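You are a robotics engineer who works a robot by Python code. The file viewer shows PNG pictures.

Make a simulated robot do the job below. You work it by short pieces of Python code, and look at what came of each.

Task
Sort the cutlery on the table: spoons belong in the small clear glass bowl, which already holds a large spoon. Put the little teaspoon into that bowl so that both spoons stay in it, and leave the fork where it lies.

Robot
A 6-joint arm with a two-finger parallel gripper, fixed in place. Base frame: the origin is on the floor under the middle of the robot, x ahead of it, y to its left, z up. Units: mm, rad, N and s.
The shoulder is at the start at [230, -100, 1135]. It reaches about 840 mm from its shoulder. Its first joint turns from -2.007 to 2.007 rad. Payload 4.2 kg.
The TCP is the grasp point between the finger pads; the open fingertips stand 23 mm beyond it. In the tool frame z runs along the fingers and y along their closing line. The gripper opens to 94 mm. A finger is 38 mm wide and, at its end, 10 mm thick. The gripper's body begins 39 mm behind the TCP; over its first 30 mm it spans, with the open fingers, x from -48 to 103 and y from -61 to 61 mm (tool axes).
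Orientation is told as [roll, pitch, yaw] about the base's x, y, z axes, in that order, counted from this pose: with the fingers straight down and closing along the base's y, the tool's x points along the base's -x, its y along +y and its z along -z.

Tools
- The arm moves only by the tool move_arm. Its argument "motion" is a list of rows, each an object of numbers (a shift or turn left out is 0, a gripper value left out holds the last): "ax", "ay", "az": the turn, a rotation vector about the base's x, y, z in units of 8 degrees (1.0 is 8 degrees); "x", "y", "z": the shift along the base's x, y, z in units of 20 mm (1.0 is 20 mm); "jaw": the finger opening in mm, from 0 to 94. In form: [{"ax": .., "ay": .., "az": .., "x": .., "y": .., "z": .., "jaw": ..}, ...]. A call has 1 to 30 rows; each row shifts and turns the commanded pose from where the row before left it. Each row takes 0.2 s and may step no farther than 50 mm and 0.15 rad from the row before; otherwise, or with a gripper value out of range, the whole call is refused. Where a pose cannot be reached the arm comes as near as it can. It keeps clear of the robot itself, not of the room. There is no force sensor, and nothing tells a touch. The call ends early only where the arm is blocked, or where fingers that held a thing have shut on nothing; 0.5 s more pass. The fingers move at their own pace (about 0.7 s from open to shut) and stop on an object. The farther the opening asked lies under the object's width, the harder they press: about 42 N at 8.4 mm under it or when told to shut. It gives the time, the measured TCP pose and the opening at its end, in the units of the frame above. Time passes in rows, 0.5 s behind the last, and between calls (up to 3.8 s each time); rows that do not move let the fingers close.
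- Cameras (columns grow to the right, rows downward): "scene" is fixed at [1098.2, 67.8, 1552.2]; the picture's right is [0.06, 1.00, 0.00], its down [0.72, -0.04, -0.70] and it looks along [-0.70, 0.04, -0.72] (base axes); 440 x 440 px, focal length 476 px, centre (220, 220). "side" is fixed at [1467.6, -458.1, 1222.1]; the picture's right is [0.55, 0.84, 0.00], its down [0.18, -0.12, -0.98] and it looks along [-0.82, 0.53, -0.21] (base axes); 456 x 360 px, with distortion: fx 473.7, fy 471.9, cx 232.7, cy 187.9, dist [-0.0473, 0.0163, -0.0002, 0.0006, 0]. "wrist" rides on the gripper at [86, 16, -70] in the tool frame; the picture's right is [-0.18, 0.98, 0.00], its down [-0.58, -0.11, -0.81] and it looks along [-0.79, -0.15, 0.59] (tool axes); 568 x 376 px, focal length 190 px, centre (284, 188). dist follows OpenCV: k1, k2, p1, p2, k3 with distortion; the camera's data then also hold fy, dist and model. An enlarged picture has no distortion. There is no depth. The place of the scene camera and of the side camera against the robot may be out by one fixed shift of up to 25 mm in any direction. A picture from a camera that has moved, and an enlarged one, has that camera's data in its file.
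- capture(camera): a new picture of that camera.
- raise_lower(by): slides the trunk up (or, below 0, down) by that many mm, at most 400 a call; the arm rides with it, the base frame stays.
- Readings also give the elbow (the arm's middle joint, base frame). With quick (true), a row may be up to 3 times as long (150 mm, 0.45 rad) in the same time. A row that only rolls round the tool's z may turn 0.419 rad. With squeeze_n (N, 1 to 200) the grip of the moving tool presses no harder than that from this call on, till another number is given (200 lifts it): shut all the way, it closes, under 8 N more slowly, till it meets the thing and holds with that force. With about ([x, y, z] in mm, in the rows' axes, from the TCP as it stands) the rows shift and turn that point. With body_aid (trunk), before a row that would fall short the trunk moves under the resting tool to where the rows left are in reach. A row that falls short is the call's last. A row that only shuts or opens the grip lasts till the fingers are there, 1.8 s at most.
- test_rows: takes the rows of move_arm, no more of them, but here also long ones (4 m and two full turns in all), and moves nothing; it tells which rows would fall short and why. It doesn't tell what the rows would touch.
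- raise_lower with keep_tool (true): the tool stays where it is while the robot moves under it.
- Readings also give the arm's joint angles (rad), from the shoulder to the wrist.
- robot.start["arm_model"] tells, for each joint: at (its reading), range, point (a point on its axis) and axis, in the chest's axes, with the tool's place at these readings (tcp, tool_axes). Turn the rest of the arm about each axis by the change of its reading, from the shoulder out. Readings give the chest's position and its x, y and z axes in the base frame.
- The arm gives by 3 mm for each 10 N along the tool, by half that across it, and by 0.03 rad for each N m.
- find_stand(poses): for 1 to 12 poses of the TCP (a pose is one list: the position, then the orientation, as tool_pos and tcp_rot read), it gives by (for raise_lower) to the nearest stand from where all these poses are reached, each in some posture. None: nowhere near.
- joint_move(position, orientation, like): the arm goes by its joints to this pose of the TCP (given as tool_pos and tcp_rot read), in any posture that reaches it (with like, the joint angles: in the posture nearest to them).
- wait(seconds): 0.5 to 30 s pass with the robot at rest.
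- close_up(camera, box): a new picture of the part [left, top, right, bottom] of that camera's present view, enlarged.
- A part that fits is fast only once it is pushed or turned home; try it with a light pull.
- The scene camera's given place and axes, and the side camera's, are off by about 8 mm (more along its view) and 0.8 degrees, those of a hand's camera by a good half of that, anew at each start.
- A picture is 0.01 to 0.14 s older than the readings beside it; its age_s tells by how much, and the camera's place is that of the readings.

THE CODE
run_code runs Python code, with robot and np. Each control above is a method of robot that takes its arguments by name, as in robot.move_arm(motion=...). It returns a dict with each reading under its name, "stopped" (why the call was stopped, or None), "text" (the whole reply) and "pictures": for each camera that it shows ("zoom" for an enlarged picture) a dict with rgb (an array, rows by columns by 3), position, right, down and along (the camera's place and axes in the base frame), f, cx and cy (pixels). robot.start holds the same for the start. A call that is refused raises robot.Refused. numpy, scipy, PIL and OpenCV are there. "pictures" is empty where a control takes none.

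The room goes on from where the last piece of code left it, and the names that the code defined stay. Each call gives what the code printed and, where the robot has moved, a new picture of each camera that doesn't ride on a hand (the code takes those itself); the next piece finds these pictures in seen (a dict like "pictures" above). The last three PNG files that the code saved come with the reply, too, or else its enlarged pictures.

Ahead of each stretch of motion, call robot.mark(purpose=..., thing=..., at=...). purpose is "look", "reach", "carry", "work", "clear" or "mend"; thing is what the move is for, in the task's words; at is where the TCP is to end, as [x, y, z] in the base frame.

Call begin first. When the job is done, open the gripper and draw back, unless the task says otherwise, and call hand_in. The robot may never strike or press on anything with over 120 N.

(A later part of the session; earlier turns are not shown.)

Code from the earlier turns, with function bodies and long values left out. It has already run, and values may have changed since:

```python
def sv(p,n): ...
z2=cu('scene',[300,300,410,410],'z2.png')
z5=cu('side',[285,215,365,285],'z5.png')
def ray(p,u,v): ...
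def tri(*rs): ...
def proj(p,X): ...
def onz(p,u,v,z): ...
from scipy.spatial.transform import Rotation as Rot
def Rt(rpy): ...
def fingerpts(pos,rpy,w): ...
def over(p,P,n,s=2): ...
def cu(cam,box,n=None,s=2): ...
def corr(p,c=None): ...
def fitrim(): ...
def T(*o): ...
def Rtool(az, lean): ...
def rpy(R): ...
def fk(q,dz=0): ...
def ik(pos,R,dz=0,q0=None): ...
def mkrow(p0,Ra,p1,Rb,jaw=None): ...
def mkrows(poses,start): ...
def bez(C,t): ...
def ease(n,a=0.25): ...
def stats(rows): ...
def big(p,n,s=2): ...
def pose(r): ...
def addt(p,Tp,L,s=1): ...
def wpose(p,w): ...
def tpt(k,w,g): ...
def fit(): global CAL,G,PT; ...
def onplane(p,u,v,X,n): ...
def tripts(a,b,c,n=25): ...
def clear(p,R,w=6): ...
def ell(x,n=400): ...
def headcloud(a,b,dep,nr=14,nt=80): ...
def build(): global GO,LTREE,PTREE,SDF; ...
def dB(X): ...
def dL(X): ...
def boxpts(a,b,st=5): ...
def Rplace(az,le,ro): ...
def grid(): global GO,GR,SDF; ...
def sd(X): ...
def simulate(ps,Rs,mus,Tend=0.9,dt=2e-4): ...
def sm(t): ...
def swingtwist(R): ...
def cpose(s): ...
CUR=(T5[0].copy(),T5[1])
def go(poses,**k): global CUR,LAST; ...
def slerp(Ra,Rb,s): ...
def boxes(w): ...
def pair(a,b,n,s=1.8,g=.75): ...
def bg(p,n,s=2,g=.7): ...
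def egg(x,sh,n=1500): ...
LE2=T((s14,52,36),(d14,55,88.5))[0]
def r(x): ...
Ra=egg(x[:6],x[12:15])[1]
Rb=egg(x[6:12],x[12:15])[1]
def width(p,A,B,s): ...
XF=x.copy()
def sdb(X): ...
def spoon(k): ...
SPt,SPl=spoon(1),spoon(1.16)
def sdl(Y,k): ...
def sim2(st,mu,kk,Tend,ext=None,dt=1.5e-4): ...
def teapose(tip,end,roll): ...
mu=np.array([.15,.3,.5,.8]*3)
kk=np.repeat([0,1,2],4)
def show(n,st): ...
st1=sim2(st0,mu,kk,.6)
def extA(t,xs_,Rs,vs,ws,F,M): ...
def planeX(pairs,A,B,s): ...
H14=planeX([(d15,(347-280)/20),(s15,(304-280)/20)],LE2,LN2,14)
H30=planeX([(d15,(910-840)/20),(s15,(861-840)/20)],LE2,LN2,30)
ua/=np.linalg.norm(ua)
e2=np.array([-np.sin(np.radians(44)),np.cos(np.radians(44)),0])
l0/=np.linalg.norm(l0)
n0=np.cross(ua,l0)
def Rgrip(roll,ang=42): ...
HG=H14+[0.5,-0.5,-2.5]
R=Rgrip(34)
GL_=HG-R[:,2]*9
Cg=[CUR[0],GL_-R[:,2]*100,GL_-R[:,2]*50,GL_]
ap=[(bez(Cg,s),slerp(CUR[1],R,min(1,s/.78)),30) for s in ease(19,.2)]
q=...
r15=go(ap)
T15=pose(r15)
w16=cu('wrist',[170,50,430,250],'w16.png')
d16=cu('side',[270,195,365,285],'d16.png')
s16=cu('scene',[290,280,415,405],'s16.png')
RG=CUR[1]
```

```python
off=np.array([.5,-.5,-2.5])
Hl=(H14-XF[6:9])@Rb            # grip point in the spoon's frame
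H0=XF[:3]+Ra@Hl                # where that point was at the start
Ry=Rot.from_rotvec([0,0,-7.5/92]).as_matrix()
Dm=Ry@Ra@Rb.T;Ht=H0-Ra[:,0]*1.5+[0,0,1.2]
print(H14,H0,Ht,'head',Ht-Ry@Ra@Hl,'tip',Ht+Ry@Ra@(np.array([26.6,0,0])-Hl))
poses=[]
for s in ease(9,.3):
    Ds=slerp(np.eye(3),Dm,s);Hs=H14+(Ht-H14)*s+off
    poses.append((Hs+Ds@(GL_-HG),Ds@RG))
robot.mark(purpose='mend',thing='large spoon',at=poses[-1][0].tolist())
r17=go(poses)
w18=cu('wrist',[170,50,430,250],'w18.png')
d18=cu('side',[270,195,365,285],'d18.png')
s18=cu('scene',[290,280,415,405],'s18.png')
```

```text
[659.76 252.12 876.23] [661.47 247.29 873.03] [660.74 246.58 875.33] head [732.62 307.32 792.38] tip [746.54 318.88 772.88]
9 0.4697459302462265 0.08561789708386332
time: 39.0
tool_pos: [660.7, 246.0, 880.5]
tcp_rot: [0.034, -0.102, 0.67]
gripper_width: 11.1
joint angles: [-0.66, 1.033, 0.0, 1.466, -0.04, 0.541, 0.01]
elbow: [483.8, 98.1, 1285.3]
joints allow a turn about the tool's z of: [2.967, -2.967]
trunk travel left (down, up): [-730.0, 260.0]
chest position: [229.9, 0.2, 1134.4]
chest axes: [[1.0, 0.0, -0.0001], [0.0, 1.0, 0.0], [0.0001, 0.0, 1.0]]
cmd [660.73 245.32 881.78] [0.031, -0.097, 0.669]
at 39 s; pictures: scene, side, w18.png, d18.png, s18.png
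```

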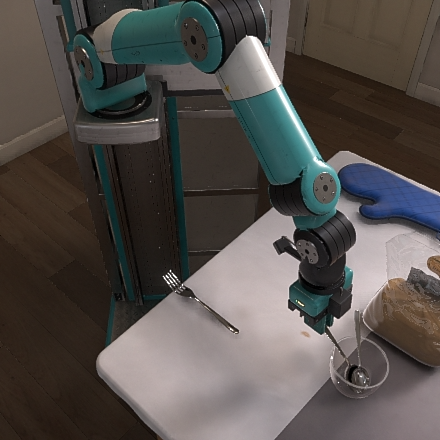

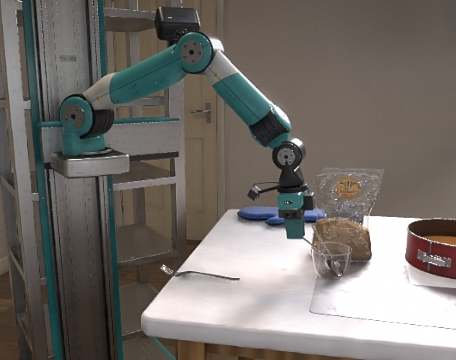

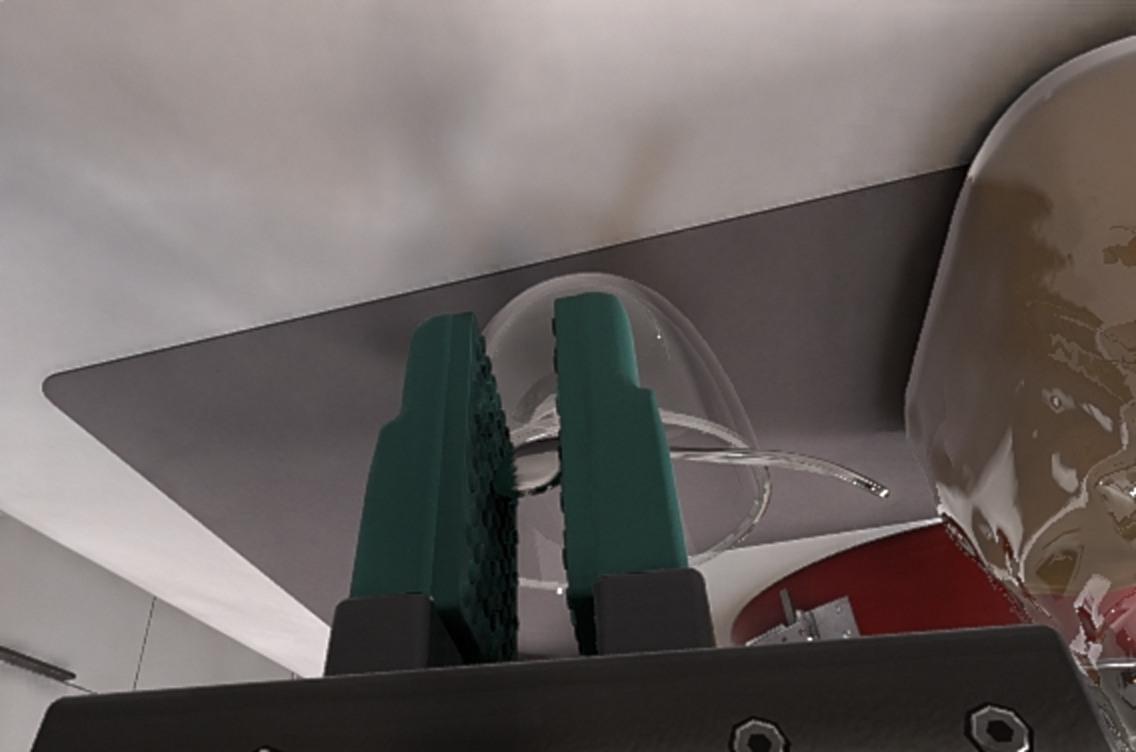

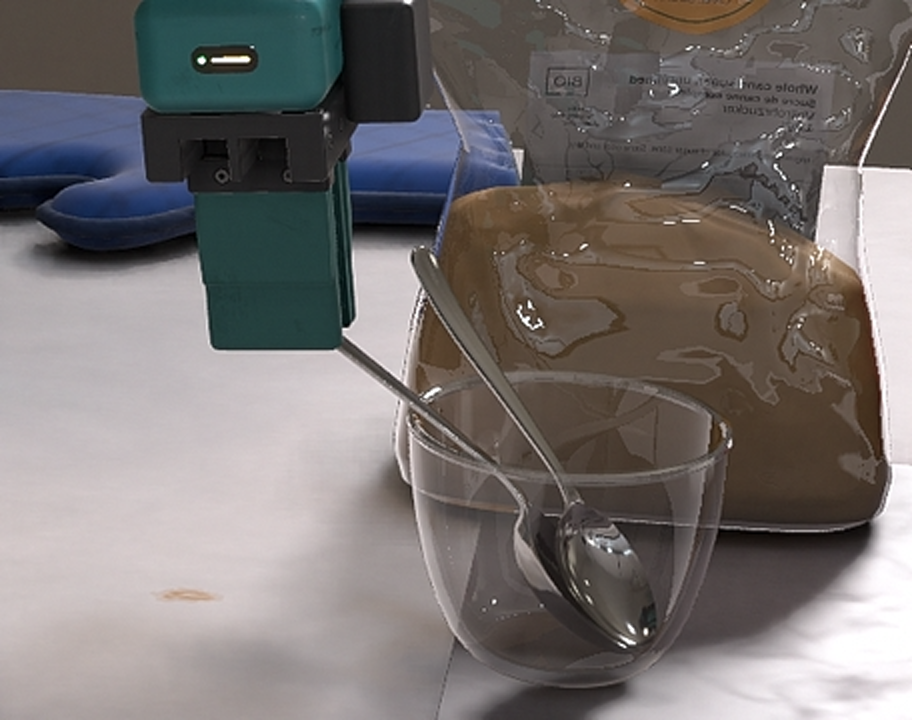

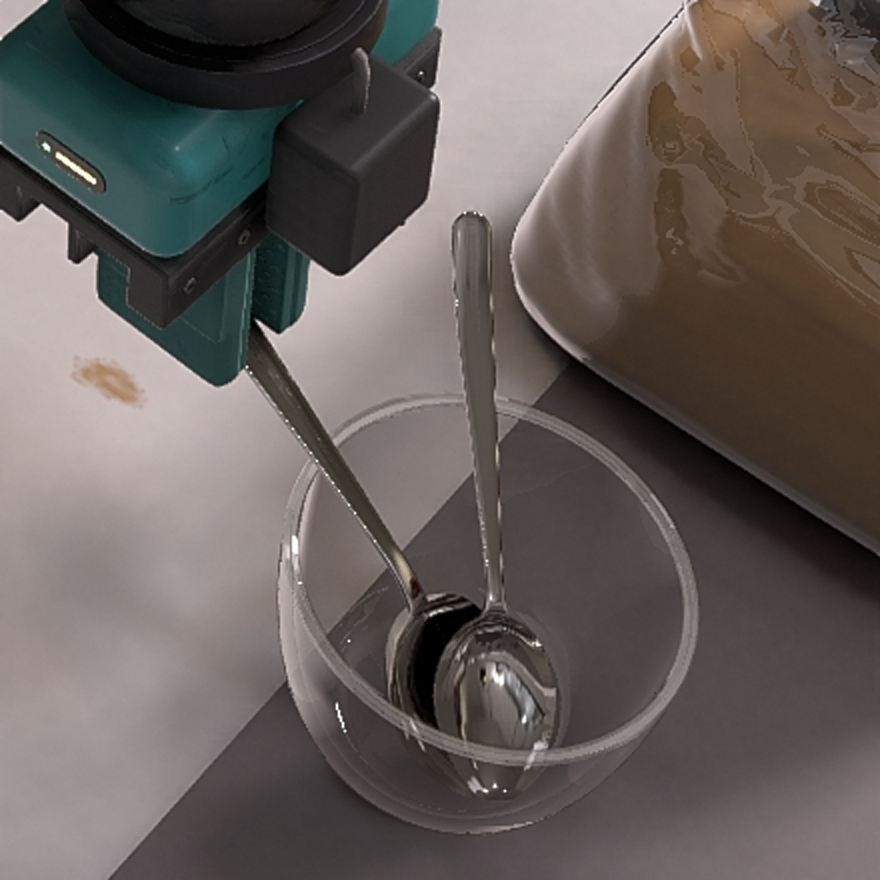

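```python
pc,Rc=CUR
robot.mark(purpose='clear',thing='large spoon',at=pc.tolist())
r18=go([(pc,Rc,26),(pc,Rc,26)])
w19=cu('wrist',[170,50,430,250],'w19.png')
d19=cu('side',[270,195,365,285],'d19.png')
s19=cu('scene',[290,280,415,405],'s19.png')
```

```text
2 0.0 0.0
time: 39.8
tool_pos: [660.7, 246.0, 880.4]
tcp_rot: [0.034, -0.102, 0.67]
gripper_width: 25.8
joint angles: [-0.66, 1.033, 0.0, 1.466, -0.042, 0.541, 0.01]
elbow: [483.8, 98.1, 1285.3]
joints allow a turn about the tool's z of: [2.967, -2.967]
trunk travel left (down, up): [-730.0, 260.0]
chest position: [229.9, 0.2, 1134.4]
chest axes: [[1.0, 0.0, -0.0001], [0.0, 1.0, 0.0], [0.0001, 0.0, 1.0]]
cmd [660.73 245.32 881.78] [0.031, -0.097, 0.669]
at 40 s; pictures: scene, side, w19.png, d19.png, s19.png
```

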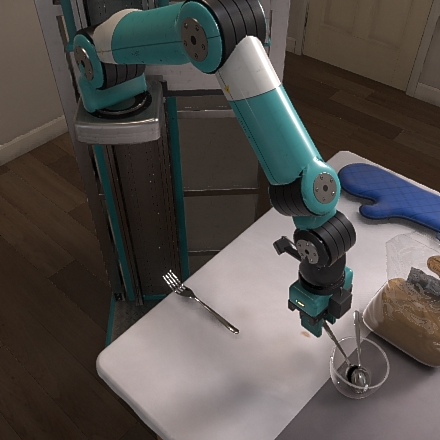

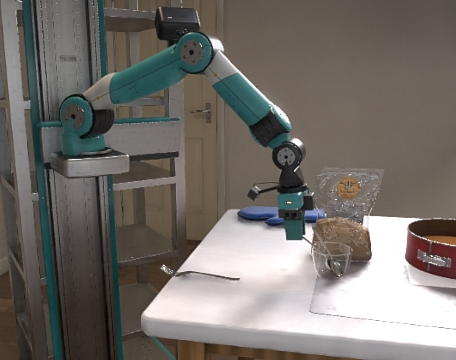

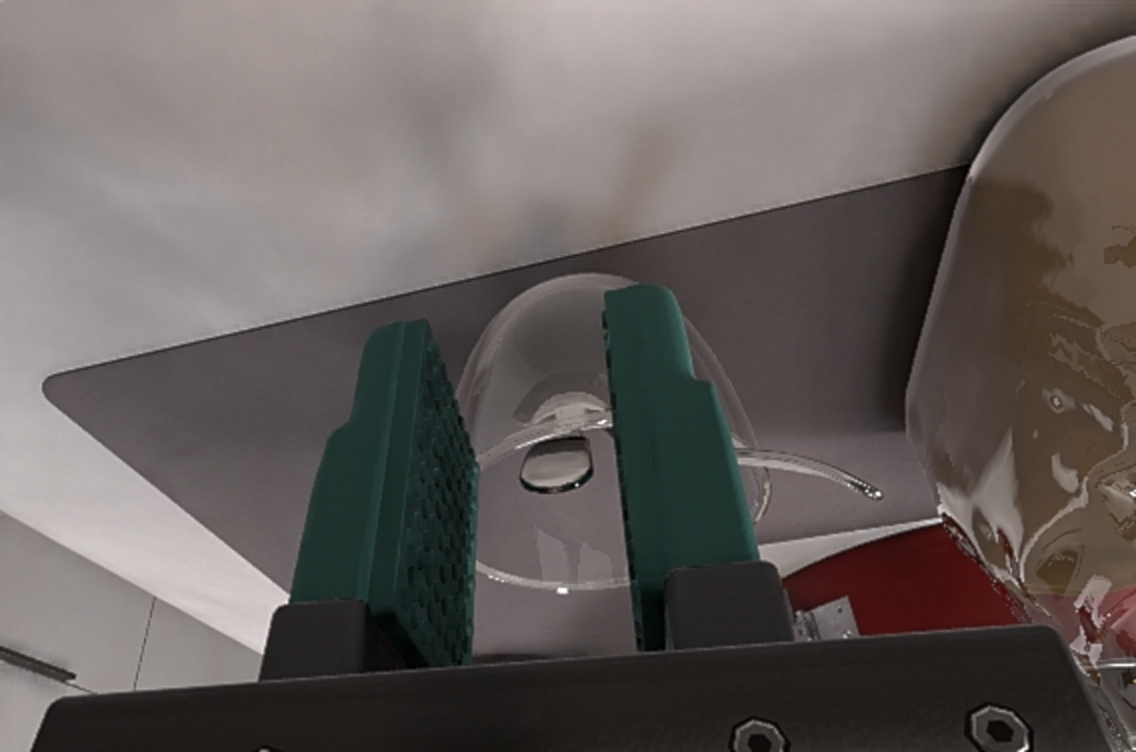

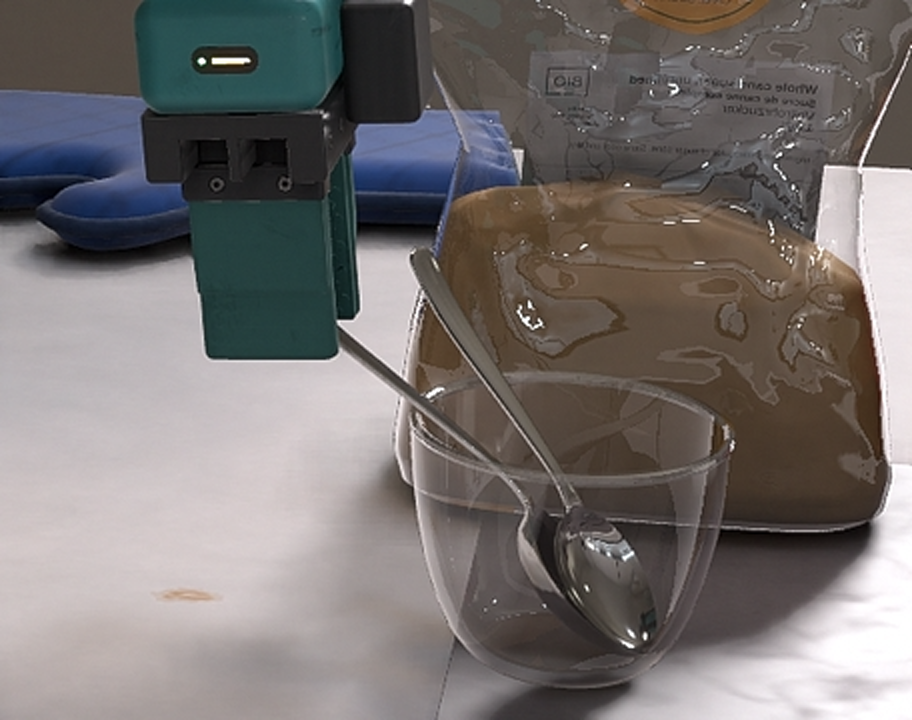

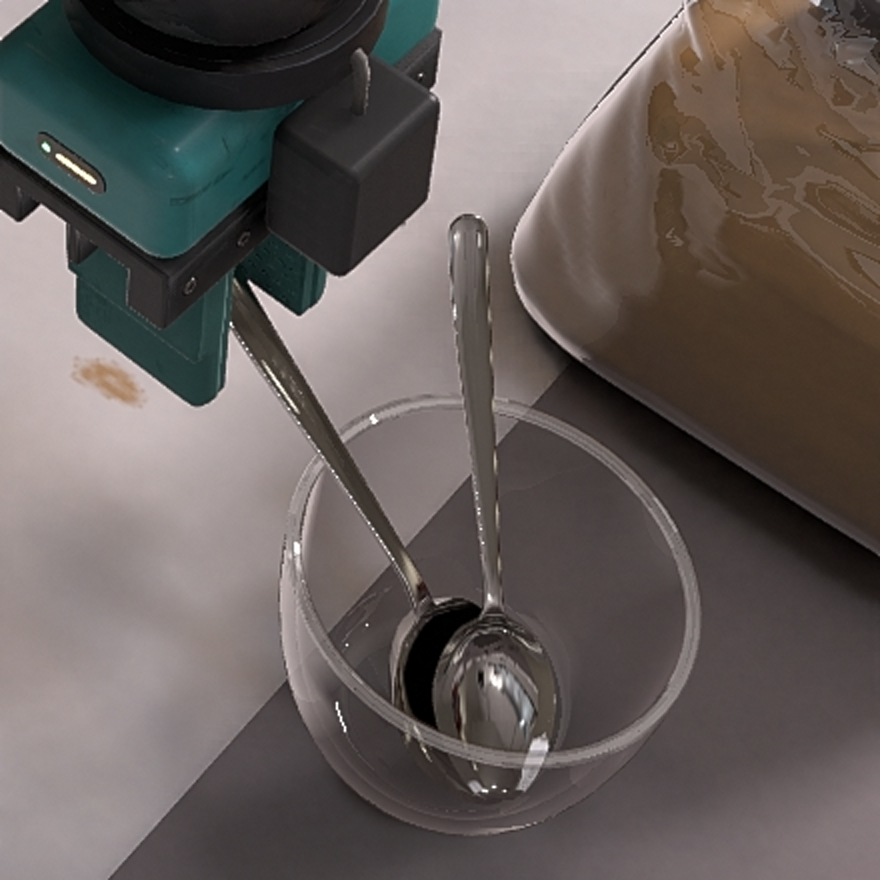

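```python
E=np.array([610,165,1020.])
Ce=[pc,pc+[-8,-8,60],[635,205,990],E]
poses=[(bez(Ce,s),Rc,26 if s<.3 else 94) for s in ease(9,.3)]
robot.mark(purpose='clear',thing='large spoon',at=E.tolist())
r19=go(poses)
f1=cu('scene',[300,300,410,410]);f2=cu('side',[285,215,365,285])
pair(z2,f1,'a.png',1.6,1);pair(z5,f2,'b.png',1.6,1)
pair(robot.start['pictures']['scene'],robot.capture(camera='scene')['pictures']['scene'],'c.png',1.6,1)
```

```text
9 27.36819040535915 0.0
time: 42.0
tool_pos: [610.9, 165.5, 1020.4]
tcp_rot: [0.034, -0.101, 0.67]
gripper_width: 94.0
joint angles: [-0.583, 0.569, 0.0, 1.874, -0.052, 0.6, -0.058]
elbow: [413.2, 21.3, 1408.2]
joints allow a turn about the tool's z of: [2.967, -2.793]
trunk travel left (down, up): [-730.0, 260.0]
chest position: [229.8, 0.2, 1134.4]
chest axes: [[1.0, 0.0, 0.0], [0.0, 1.0, 0.0], [0.0, 0.0, 1.0]]
cmd [ 610.  165. 1020.] [0.031, -0.097, 0.669]
at 42 s; pictures: scene, side, a.png, b.png, c.png
```

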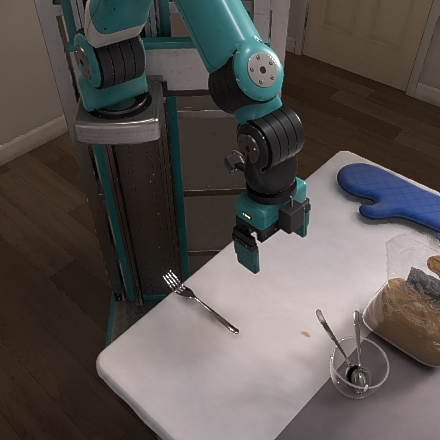

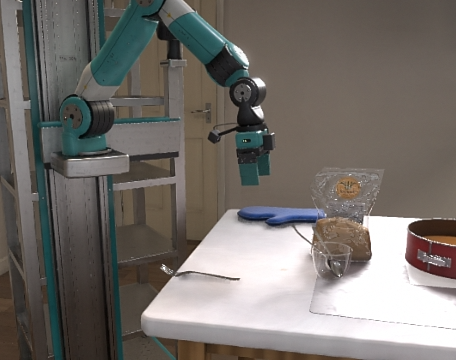

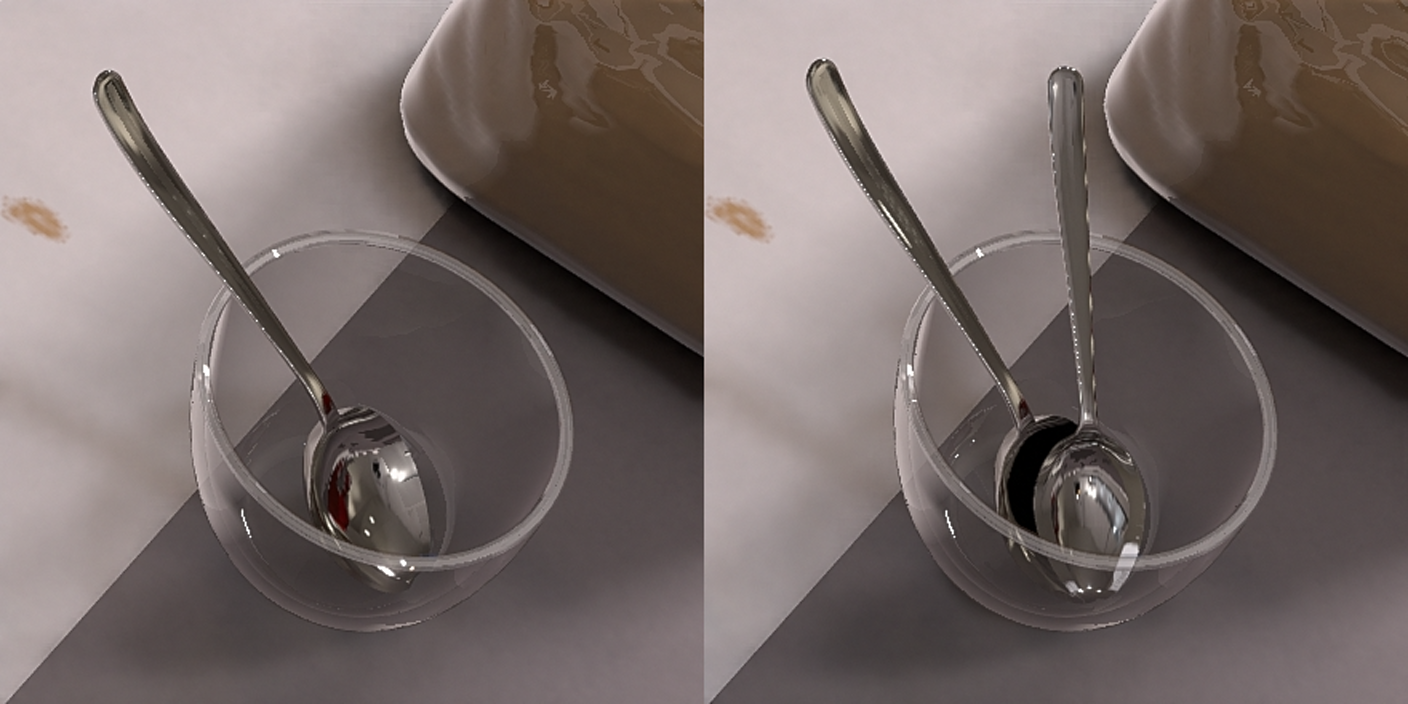

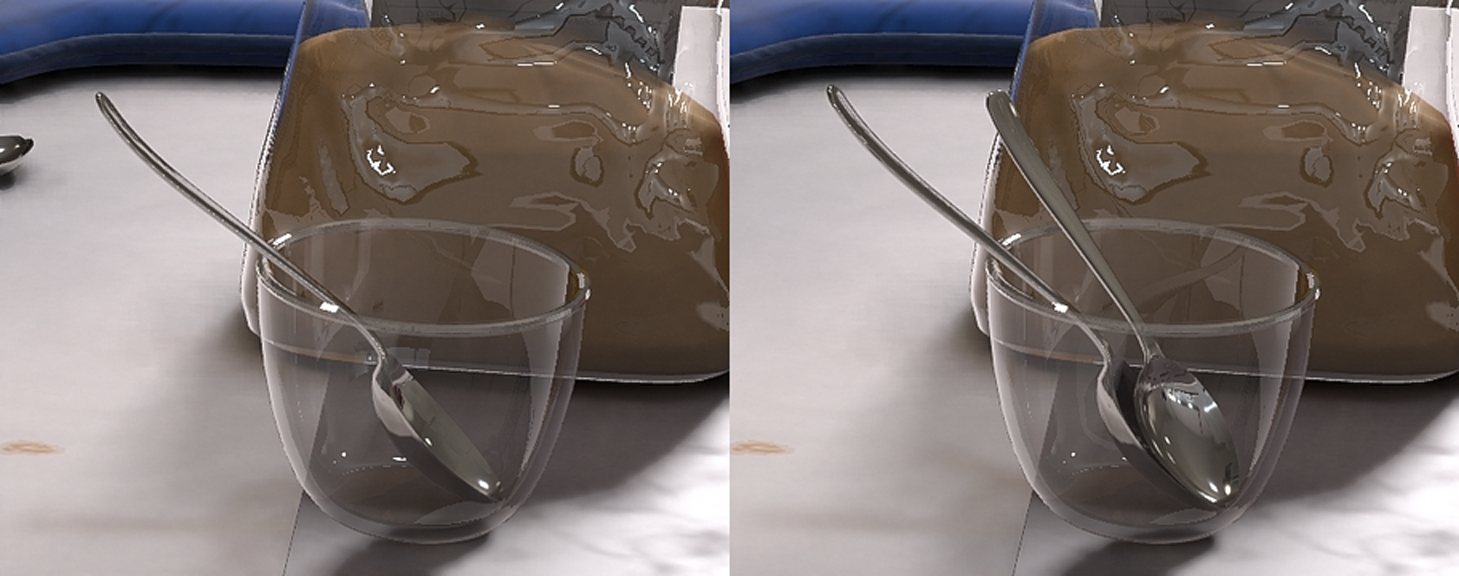

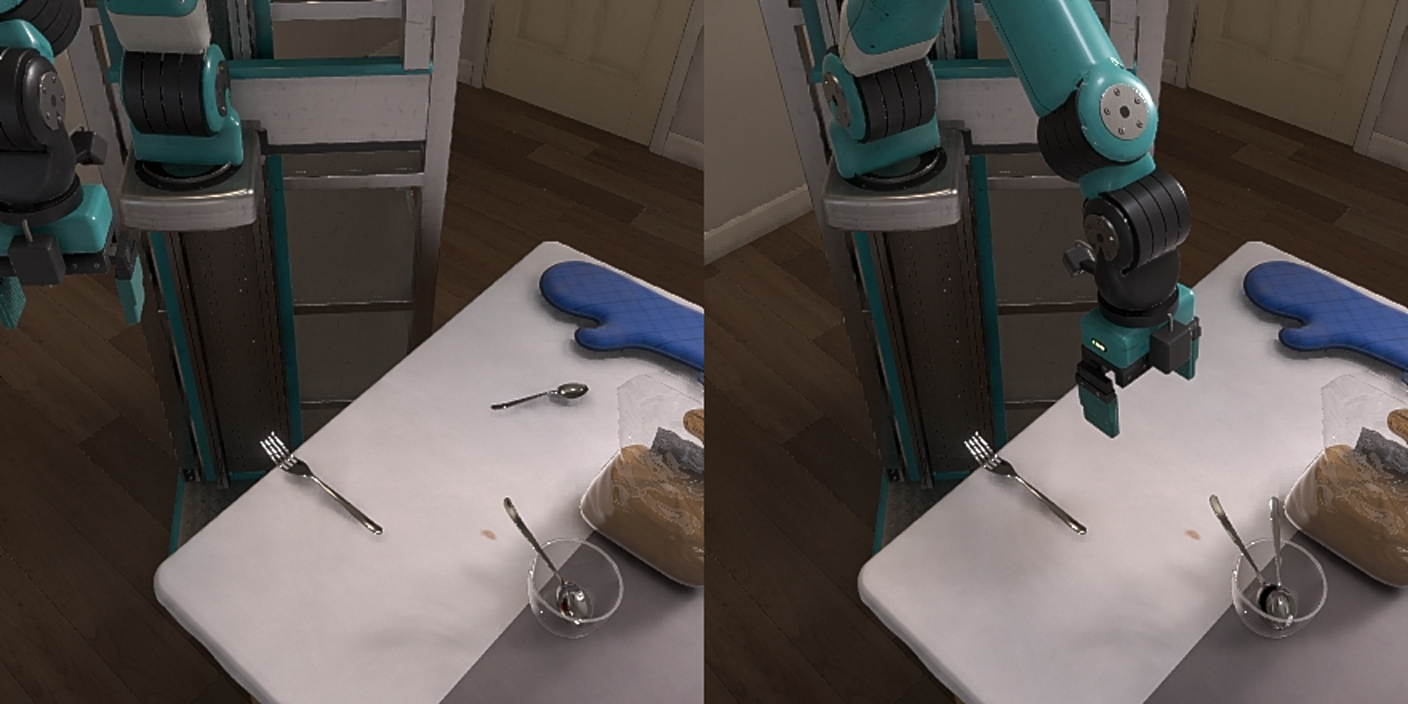

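Request:
hand_in()

```text
Handed in.
```

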